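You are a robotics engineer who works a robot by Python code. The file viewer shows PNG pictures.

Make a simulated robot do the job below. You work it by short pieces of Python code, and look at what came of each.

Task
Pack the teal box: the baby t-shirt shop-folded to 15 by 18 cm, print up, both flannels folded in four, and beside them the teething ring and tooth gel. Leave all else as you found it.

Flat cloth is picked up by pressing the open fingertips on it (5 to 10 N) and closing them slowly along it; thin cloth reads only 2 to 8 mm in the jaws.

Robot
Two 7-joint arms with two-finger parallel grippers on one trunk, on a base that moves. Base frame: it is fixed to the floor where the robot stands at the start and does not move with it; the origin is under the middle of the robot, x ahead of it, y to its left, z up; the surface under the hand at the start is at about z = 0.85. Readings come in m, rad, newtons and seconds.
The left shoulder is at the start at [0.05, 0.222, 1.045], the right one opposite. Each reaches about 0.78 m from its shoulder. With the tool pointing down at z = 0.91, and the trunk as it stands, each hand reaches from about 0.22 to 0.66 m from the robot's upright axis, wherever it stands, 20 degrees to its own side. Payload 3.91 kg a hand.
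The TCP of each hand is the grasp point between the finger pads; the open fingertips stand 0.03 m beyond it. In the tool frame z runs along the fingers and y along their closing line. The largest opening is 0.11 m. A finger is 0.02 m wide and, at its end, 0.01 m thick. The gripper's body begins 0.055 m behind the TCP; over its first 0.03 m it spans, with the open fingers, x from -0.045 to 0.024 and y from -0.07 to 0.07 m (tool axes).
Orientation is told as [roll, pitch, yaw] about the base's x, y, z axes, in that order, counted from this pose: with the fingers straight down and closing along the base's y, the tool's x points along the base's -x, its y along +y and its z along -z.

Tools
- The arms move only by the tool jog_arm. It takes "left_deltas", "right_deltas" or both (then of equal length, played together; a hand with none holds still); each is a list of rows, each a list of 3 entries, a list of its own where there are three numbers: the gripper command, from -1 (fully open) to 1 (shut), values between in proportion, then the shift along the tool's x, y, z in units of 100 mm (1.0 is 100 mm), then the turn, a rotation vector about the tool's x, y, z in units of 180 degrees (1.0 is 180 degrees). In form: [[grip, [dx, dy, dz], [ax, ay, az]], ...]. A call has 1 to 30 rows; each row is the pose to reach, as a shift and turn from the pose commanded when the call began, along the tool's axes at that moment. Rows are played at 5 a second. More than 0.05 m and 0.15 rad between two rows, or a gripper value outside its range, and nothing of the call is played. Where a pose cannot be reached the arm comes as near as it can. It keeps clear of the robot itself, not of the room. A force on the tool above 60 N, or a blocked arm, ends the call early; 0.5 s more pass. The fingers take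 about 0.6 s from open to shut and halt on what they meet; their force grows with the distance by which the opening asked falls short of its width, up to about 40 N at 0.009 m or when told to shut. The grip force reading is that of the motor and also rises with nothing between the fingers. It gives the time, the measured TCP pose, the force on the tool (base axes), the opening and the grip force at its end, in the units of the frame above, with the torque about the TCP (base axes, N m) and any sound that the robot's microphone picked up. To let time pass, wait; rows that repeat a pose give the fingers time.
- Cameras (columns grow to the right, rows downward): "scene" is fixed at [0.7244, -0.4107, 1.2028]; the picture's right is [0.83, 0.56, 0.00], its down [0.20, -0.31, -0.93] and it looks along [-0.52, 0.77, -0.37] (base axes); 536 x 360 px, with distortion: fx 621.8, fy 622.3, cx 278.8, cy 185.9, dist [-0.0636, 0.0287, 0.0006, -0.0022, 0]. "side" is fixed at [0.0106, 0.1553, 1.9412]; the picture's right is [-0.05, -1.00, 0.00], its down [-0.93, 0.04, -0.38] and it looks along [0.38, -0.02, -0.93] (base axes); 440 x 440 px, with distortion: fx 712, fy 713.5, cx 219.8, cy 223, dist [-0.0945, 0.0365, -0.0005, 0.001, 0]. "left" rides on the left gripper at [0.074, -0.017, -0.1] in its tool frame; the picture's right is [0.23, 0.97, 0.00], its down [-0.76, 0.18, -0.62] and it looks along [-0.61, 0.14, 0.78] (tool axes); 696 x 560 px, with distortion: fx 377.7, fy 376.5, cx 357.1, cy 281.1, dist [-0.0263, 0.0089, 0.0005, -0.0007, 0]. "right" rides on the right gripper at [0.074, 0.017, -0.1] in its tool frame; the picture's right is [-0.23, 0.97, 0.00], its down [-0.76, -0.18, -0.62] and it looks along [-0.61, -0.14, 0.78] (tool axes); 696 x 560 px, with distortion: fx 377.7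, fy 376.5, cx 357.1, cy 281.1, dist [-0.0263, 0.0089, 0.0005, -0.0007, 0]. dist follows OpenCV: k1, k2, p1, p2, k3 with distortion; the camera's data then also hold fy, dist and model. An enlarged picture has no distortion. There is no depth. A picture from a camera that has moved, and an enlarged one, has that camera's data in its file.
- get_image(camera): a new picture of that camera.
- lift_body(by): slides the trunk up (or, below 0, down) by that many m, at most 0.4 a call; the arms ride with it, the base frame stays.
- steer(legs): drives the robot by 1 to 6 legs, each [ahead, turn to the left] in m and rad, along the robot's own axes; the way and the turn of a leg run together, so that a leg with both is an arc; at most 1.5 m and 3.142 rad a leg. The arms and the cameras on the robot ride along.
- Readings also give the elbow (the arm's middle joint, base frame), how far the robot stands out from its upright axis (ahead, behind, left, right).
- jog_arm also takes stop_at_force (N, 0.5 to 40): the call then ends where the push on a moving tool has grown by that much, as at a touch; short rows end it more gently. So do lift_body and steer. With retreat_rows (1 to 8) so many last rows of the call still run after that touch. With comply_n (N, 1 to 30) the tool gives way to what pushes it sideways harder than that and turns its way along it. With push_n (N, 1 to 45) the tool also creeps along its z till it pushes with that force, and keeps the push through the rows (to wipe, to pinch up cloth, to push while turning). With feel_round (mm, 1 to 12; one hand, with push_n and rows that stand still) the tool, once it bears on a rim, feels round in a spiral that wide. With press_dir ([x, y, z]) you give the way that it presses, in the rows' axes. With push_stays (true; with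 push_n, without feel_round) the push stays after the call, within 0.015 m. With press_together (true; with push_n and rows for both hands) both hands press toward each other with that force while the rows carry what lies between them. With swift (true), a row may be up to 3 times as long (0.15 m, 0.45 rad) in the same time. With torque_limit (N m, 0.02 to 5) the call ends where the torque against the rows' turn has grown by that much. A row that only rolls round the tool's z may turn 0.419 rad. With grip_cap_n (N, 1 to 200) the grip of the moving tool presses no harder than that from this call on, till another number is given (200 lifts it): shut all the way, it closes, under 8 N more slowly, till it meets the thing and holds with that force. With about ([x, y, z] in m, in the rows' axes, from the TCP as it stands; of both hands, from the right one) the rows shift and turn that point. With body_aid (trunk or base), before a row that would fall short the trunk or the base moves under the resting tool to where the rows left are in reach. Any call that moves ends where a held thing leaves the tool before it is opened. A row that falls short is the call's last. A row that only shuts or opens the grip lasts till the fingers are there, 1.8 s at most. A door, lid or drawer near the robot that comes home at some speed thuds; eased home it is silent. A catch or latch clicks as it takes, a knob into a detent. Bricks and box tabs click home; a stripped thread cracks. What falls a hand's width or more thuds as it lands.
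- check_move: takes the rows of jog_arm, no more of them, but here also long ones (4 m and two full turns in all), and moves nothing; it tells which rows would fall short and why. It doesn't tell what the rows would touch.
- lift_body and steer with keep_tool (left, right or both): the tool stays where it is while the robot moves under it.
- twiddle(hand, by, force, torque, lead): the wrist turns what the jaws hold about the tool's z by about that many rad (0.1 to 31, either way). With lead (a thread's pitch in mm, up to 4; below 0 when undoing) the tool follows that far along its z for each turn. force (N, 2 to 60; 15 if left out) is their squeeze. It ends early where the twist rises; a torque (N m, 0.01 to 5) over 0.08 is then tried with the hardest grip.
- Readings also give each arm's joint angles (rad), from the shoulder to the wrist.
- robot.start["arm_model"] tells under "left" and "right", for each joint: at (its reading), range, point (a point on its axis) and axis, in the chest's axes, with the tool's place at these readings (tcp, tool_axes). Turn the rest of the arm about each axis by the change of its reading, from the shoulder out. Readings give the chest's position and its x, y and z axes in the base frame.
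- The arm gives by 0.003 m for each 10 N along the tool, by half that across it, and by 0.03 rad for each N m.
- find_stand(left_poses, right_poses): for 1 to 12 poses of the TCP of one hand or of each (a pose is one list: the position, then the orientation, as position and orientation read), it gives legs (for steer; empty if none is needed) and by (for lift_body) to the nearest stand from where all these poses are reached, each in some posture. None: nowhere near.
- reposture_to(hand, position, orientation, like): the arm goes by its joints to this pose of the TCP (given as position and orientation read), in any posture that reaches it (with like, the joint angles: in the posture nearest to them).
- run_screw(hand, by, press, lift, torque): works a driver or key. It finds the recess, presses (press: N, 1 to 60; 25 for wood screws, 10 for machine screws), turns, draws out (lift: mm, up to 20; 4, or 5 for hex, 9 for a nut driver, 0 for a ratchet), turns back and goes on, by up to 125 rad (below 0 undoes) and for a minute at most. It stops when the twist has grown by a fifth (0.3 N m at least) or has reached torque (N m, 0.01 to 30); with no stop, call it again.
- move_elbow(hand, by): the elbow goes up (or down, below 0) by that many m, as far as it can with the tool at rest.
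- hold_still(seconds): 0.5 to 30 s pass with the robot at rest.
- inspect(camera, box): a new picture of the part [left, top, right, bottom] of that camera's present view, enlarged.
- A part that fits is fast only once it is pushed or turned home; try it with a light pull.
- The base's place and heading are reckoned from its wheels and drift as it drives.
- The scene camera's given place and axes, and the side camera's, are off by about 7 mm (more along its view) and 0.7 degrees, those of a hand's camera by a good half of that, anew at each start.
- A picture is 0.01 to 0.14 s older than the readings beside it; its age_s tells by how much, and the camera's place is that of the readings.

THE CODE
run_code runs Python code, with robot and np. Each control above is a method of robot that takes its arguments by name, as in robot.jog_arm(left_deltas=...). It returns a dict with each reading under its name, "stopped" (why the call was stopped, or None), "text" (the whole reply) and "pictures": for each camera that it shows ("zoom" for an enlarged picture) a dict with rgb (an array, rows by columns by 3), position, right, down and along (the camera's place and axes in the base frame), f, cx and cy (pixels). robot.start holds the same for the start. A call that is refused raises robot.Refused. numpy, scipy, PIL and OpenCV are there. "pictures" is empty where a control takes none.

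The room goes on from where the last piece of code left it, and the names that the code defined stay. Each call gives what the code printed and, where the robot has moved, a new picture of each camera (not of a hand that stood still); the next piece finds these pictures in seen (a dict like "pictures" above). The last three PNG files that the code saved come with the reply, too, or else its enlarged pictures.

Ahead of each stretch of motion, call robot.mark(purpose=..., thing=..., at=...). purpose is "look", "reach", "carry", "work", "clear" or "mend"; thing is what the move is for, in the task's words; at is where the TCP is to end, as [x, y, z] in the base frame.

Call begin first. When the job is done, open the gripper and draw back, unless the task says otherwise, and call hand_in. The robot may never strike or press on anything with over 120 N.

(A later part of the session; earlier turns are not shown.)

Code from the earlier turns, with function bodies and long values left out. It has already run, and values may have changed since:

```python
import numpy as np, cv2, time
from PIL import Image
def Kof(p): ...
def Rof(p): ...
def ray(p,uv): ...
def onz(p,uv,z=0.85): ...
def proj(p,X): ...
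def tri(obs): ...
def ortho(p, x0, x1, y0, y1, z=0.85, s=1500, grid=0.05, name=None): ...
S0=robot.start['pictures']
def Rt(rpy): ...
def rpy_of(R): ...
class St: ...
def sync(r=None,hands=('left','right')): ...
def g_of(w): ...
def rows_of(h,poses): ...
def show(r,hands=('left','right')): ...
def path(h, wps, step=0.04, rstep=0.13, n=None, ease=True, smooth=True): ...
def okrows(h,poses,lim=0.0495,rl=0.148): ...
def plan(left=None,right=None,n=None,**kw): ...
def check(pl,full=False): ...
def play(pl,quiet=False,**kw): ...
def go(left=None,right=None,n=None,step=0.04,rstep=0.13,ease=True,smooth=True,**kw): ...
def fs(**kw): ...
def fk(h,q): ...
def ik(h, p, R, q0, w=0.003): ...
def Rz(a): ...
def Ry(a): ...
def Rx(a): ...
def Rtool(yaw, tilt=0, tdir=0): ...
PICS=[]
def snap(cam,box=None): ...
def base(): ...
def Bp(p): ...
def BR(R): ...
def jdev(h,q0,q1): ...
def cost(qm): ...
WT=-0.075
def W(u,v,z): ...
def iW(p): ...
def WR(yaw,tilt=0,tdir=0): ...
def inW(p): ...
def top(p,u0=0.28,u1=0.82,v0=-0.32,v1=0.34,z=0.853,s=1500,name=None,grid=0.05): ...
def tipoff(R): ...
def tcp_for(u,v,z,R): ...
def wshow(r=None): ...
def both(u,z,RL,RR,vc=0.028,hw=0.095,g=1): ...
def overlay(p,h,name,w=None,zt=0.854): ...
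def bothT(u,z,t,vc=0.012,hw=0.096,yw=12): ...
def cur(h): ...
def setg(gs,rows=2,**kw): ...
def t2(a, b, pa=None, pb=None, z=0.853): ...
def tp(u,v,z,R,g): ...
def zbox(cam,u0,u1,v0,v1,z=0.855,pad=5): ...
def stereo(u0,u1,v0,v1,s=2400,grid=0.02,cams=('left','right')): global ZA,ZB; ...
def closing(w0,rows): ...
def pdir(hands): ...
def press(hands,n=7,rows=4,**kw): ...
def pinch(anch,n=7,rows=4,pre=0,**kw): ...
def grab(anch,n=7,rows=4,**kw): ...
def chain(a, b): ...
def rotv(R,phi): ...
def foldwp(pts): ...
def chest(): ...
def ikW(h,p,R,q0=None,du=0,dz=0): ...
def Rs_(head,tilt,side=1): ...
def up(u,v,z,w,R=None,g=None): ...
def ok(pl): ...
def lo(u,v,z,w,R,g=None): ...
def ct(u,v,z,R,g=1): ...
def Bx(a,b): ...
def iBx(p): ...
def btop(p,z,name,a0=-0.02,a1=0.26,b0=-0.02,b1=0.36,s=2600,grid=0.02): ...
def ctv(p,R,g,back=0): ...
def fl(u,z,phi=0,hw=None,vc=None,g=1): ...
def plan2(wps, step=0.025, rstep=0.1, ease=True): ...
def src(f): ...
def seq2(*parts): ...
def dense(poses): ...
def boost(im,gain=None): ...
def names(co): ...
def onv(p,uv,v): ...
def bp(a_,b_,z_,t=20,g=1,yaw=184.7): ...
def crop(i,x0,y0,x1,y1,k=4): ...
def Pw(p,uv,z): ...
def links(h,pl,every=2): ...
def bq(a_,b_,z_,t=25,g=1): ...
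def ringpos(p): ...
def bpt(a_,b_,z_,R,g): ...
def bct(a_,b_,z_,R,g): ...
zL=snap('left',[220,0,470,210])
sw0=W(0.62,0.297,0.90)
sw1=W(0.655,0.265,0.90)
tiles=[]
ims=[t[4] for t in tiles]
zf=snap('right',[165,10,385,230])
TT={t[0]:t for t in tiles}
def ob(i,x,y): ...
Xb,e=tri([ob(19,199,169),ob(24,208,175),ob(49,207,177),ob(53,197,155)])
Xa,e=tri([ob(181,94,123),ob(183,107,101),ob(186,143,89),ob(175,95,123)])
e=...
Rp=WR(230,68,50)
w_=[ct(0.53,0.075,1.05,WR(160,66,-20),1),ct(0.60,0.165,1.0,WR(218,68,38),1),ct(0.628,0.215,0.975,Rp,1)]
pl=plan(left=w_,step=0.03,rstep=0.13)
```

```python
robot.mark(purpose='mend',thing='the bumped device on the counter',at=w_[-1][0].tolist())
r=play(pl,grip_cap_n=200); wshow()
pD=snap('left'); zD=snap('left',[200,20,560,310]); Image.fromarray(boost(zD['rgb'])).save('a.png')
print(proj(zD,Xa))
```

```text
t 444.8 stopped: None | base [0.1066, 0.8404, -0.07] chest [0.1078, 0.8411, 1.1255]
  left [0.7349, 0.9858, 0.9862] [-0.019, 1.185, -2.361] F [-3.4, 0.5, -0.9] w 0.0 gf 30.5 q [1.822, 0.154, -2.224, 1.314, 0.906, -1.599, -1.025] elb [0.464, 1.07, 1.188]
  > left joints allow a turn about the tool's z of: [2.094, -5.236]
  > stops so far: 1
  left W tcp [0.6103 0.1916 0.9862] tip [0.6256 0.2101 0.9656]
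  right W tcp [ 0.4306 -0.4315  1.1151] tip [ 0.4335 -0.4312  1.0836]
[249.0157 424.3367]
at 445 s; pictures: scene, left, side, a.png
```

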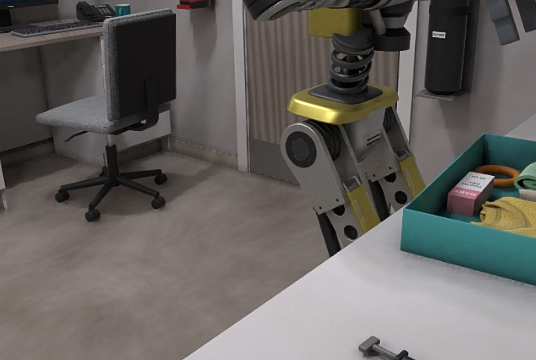

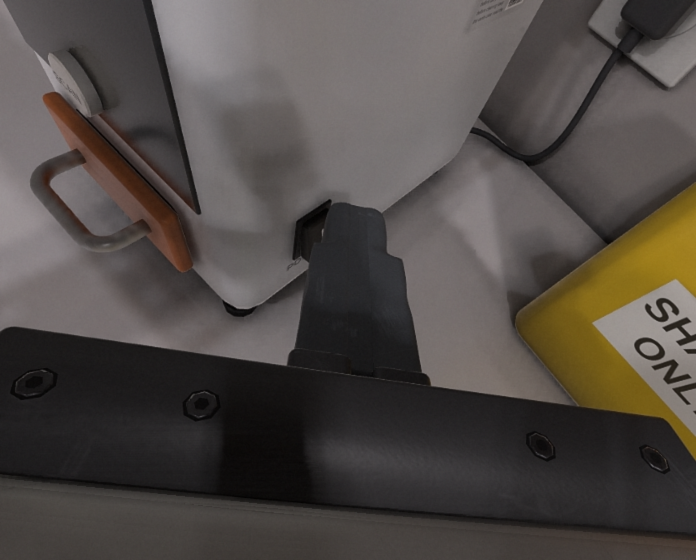

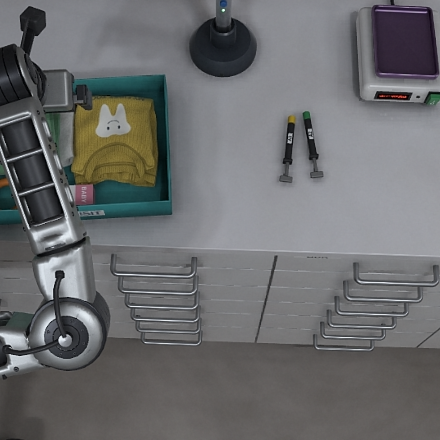

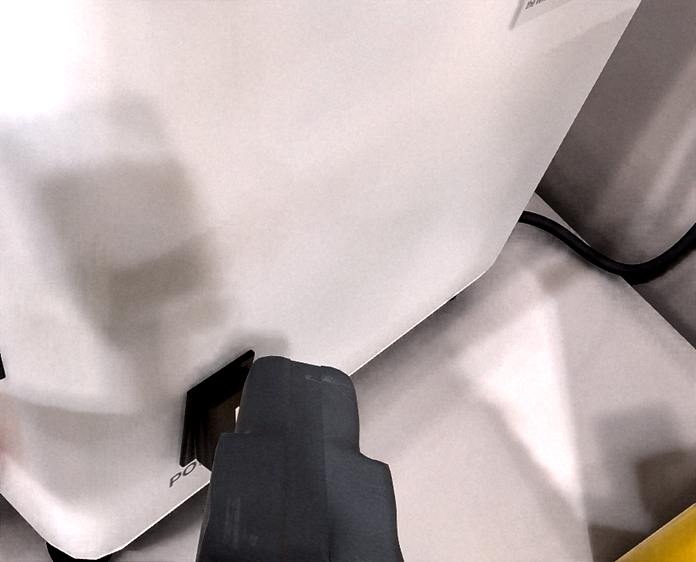

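```python
E=[Pw(pD,uv,0.858) for uv in ((240,308),(280,287),(385,213),(450,160))]; print(E)
e0=np.array(E[1]); ed=np.array(E[3])-e0; ed/=np.linalg.norm(ed); en=np.array([-ed[1],ed[0],0]); print('side heading',np.degrees(np.arctan2(ed[1],ed[0])))
def onside(p,uv):
    d=ray(p,np.array(uv,float))[0]@Rz(WT); o=iW(p['position']); t=((e0-o)@en)/(d@en); return (o+t*d).round(3)
print('bezel top',onside(pD,(298,221)),onside(pD,(331,201)),'bottom',onside(pD,(293,259)))
pl=ok(plan(left=[ct(0.640,0.238,0.975,Rp,1)],step=0.012,ease=False)); r=play(pl,stop_at_force=6,quiet=True); print(r['stopped'],r['left_contact_force'])
pl=ok(plan(left=[ct(0.636,0.266,0.975,Rp,1)],step=0.005,ease=False)); r=play(pl,stop_at_force=6); wshow()
```

```text
[array([0.592, 0.254, 0.858]), array([0.622, 0.255, 0.858]), array([0.729, 0.274, 0.858]), array([0.828, 0.297, 0.858])]
side heading 11.523721703897326
bezel top [0.632 0.257 0.924] [0.657 0.262 0.922] bottom [0.631 0.257 0.885]
None [-2.3, 0.0, -1.2]
  sync left err 0.0243
t 447.6 stopped: stopped in row 4 (left hand): the force on the tool changed by as much as was asked; the commanded pose now lies on the row's line, as far along as the tool got | base [0.1066, 0.8404, -0.07] chest [0.1079, 0.8409, 1.1264]
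  left [0.7482, 1.0139, 0.9864] [-0.011, 1.185, -2.356] F [-1.7, -1.2, -1.3] w 0.0 gf 31.4 q [1.801, 0.23, -2.199, 1.309, 0.838, -1.562, -1.066] elb [0.464, 1.093, 1.182]
  > left joints allow a turn about the tool's z of: [2.094, -5.236]
  > stops so far: 1
  > stopped in row 4 (left hand): the force on the tool changed by as much as was asked; the commanded pose now lies on the row's line, as far along as the tool got
  left W tcp [0.6214 0.2206 0.9864] tip [0.6368 0.239  0.9658]
  right W tcp [ 0.4308 -0.4316  1.1149] tip [ 0.4337 -0.4313  1.0834]
at 448 s; pictures: scene, left, side
```

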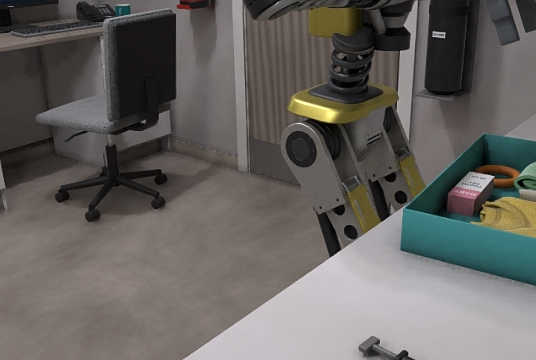

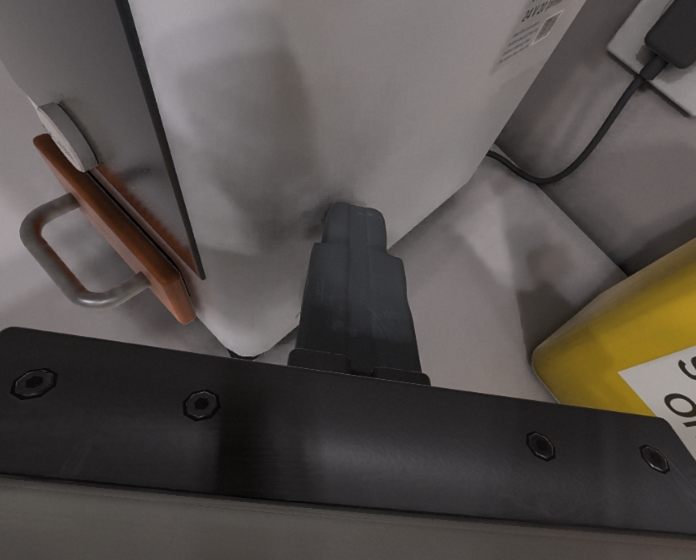

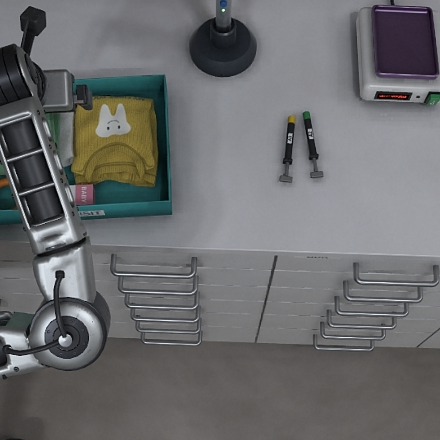

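```python
sync(hands=('left',))
tg=ct(0.627,0.281,0.975,Rp,1)
robot.mark(purpose='mend',thing='the bumped device on the counter',at=tg[0].tolist())
pl=ok(plan(left=[tg],step=0.004,ease=False)); r=play(pl,stop_at_force=38); wshow()
pD2=snap('left')
```

```text
sync left err 0.0077
t 450.4 stopped: None | base [0.1065, 0.8404, -0.07] chest [0.1072, 0.8401, 1.1274]
  left [0.7361, 1.0467, 0.9869] [0.002, 1.189, -2.353] F [-6.8, -12.1, -0.8] w 0.0 gf 30.7 q [1.801, 0.367, -2.168, 1.445, 0.749, -1.583, -1.058] elb [0.457, 1.132, 1.181]
  > left joints allow a turn about the tool's z of: [2.094, -5.236]
  > stops so far: 1
  left W tcp [0.6069 0.2524 0.9869] tip [0.6226 0.2707 0.9664]
  right W tcp [ 0.4302 -0.4326  1.1147] tip [ 0.4331 -0.4322  1.0832]
at 450 s; pictures: scene, left, side
```

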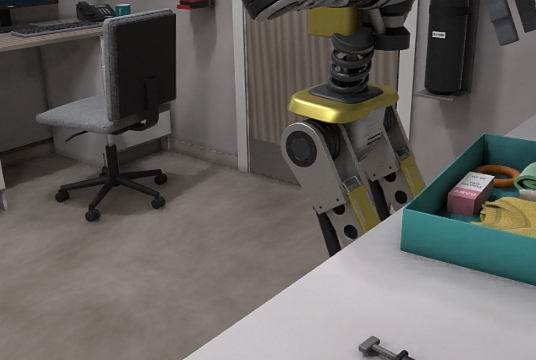

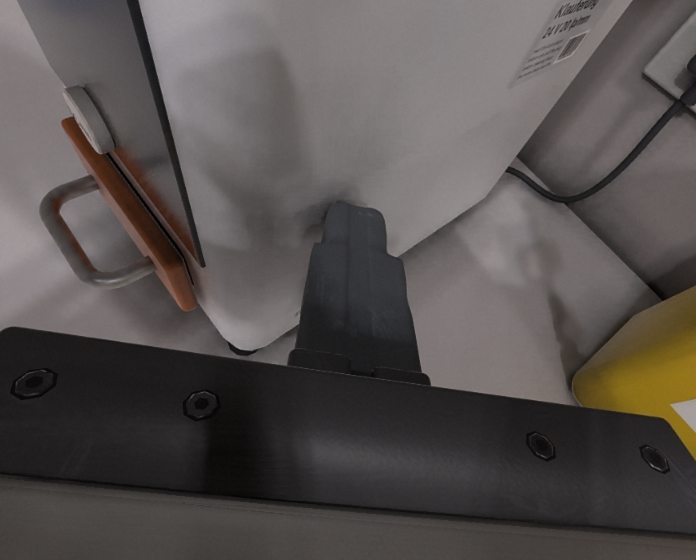

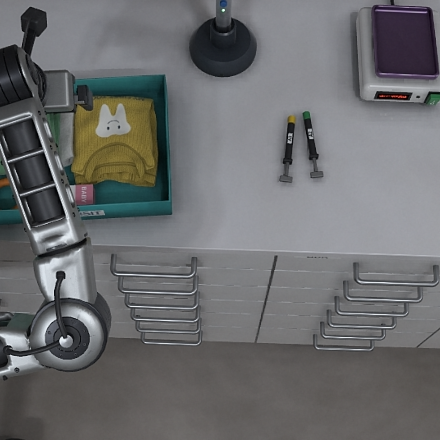

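```python
E=[Pw(pD2,uv,0.858) for uv in ((240,350),(290,329),(402,253),(483,200))]; print(E)
d2=np.array(E[3])-np.array(E[1]); print('side heading',np.degrees(np.arctan2(d2[1],d2[0])))
print('foot now',Pw(pD2,(240,351),0.854),'after the bump',Pw(pD,(238,311),0.854),'at first',Pw(PICS[128],(105,297),0.854))
for i,uvs in ((19,((254,100),(269,2))),(53,((141,352),(2,150)))): print(i,[Pw(PICS[i],uv,0.858) for uv in uvs])
```

```text
[array([0.577, 0.29 , 0.858]), array([0.61 , 0.286, 0.858]), array([0.717, 0.296, 0.858]), array([0.824, 0.305, 0.858])]
side heading 5.073704730062962
foot now [0.577 0.29  0.854] after the bump [0.59  0.254 0.854] at first [0.573 0.304 0.854]
19 [array([0.583, 0.29 , 0.858]), array([0.678, 0.29 , 0.858])]
53 [array([0.558, 0.312, 0.858]), array([0.731, 0.302, 0.858])]
at 450 s; pictures: none, as the robot has not moved
```

```python
Lw=[ct(0.618,0.25,0.982,Rp,1),ct(0.565,0.195,1.025,WR(222,66,42),0),ct(0.50,0.17,1.09,WR(208,62,28),-1)]
Rw=[ct(0.42,-0.27,1.11,WR(180,30),-1)]
pl=ok(plan(left=Lw,right=Rw,step=0.022)); links('left',pl,3)
robot.mark(purpose='clear',thing='teal box',at=Rw[-1][0].tolist())
r=play(pl); wshow()
zs=snap('side',[0,60,185,245]); Image.fromarray(zs['rgb']).save('b.png')
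```

```text
0 elbow [0.325 0.306 1.183] wrist [0.489 0.102 1.062] 0.0
3 elbow [0.322 0.302 1.202] wrist [0.452 0.071 1.088] 0.0
6 elbow [0.305 0.32  1.233] wrist [0.392 0.063 1.133] 0.0
9 elbow [0.282 0.345 1.258] wrist [0.342 0.074 1.179] 0.0
10 elbow [0.274 0.353 1.264] wrist [0.328 0.079 1.193] 0.0
  sync left err 0.0066
t 453.1 stopped: None | base [0.1066, 0.8404, -0.07] chest [0.1078, 0.8412, 1.1268]
  left [0.6021, 0.9678, 1.1036] [0.0, 1.084, -2.719] F [-0.2, 2.3, -2.4] w 0.1096 gf 0.1 q [2.129, 0.524, -1.923, 2.098, 0.97, -1.738, -1.161] elb [0.411, 1.176, 1.263]
  right [0.4953, 0.5407, 1.1341] [-0.003, 0.518, 3.065] F [0.7, -1.0, 1.6] w 0.1085 gf 0.0 q [1.674, 1.15, -1.016, 2.133, -1.623, 1.806, 0.941] elb [0.261, 0.343, 1.151]
  > left joints allow a turn about the tool's z of: [2.094, -4.363]
  > right joints allow a turn about the tool's z of: [1.92, -3.84]
  > stops so far: 1
  left W tcp [0.4792 0.1637 1.1036] tip [0.4984 0.1741 1.0807]
  right W tcp [ 0.4047 -0.2702  1.1341] tip [ 0.4109 -0.2702  1.1031]
at 453 s; pictures: scene, right, left, side, b.png
```

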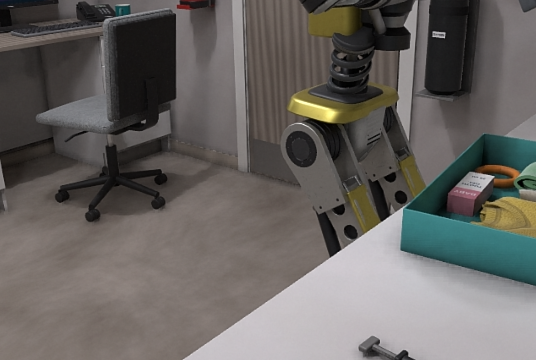

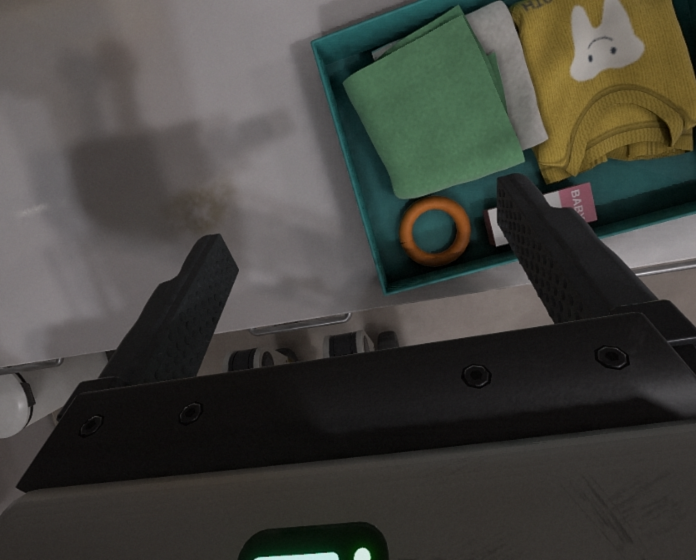

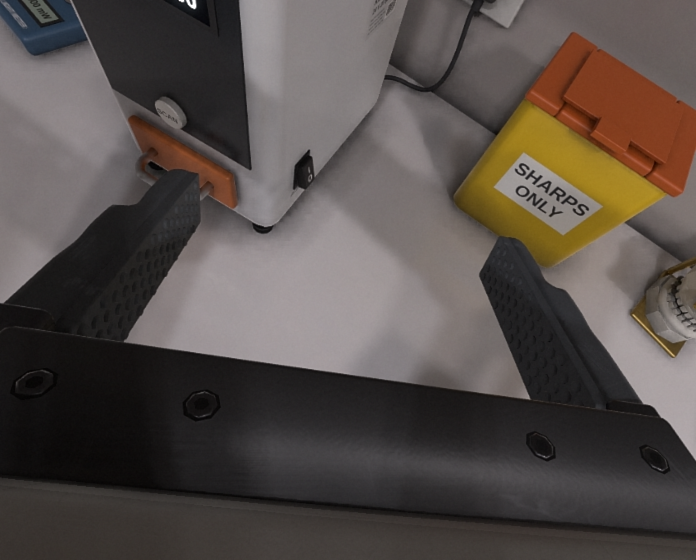

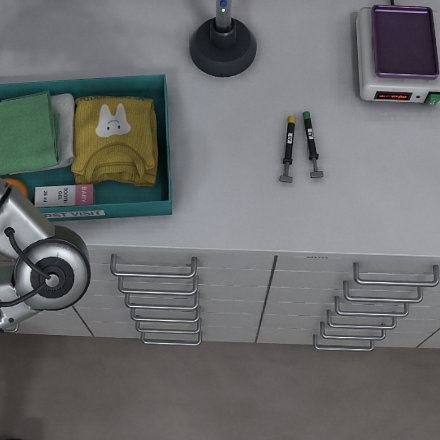

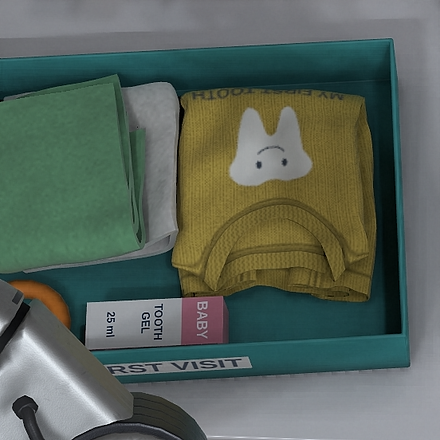

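```python
im=zs['rgb'].astype(int); m=((im[...,0]>im[...,2]*1.5)&(im[...,1]>im[...,2]*1.35)&(im[...,0]>=im[...,1])&(im[...,1]>im[...,0]*0.72)&(im[...,0]>45)).astype(np.uint8)
n,lab,st,_=cv2.connectedComponentsWithStats(cv2.morphologyEx(m,cv2.MORPH_CLOSE,np.ones((3,3)))); k=1+np.argmax(st[1:,4]); ys,xs=np.nonzero(lab==k)
q=onz(zs,np.c_[xs,ys].astype(float),0.87)[:,:2].astype(np.float32); print('shirt',cv2.minAreaRect(q)[1])
s0=S0['side'] if 'side' in S0 else S0['pictures']['side']
Image.fromarray(np.hstack([s0['rgb'],snap('side')['rgb']])).save('a.png')
```

```text
shirt (0.14551714062690735, 0.17676885426044464)
at 453 s; pictures: a.png
```

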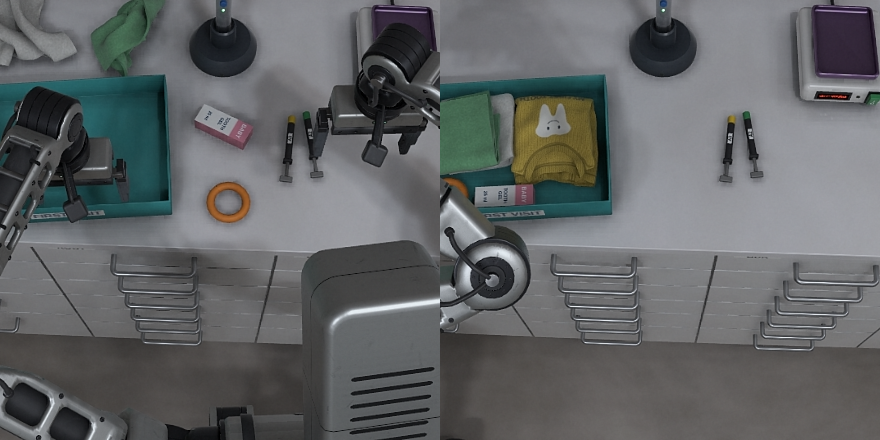

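Request:
hand_in()

```text
Handed in.
```

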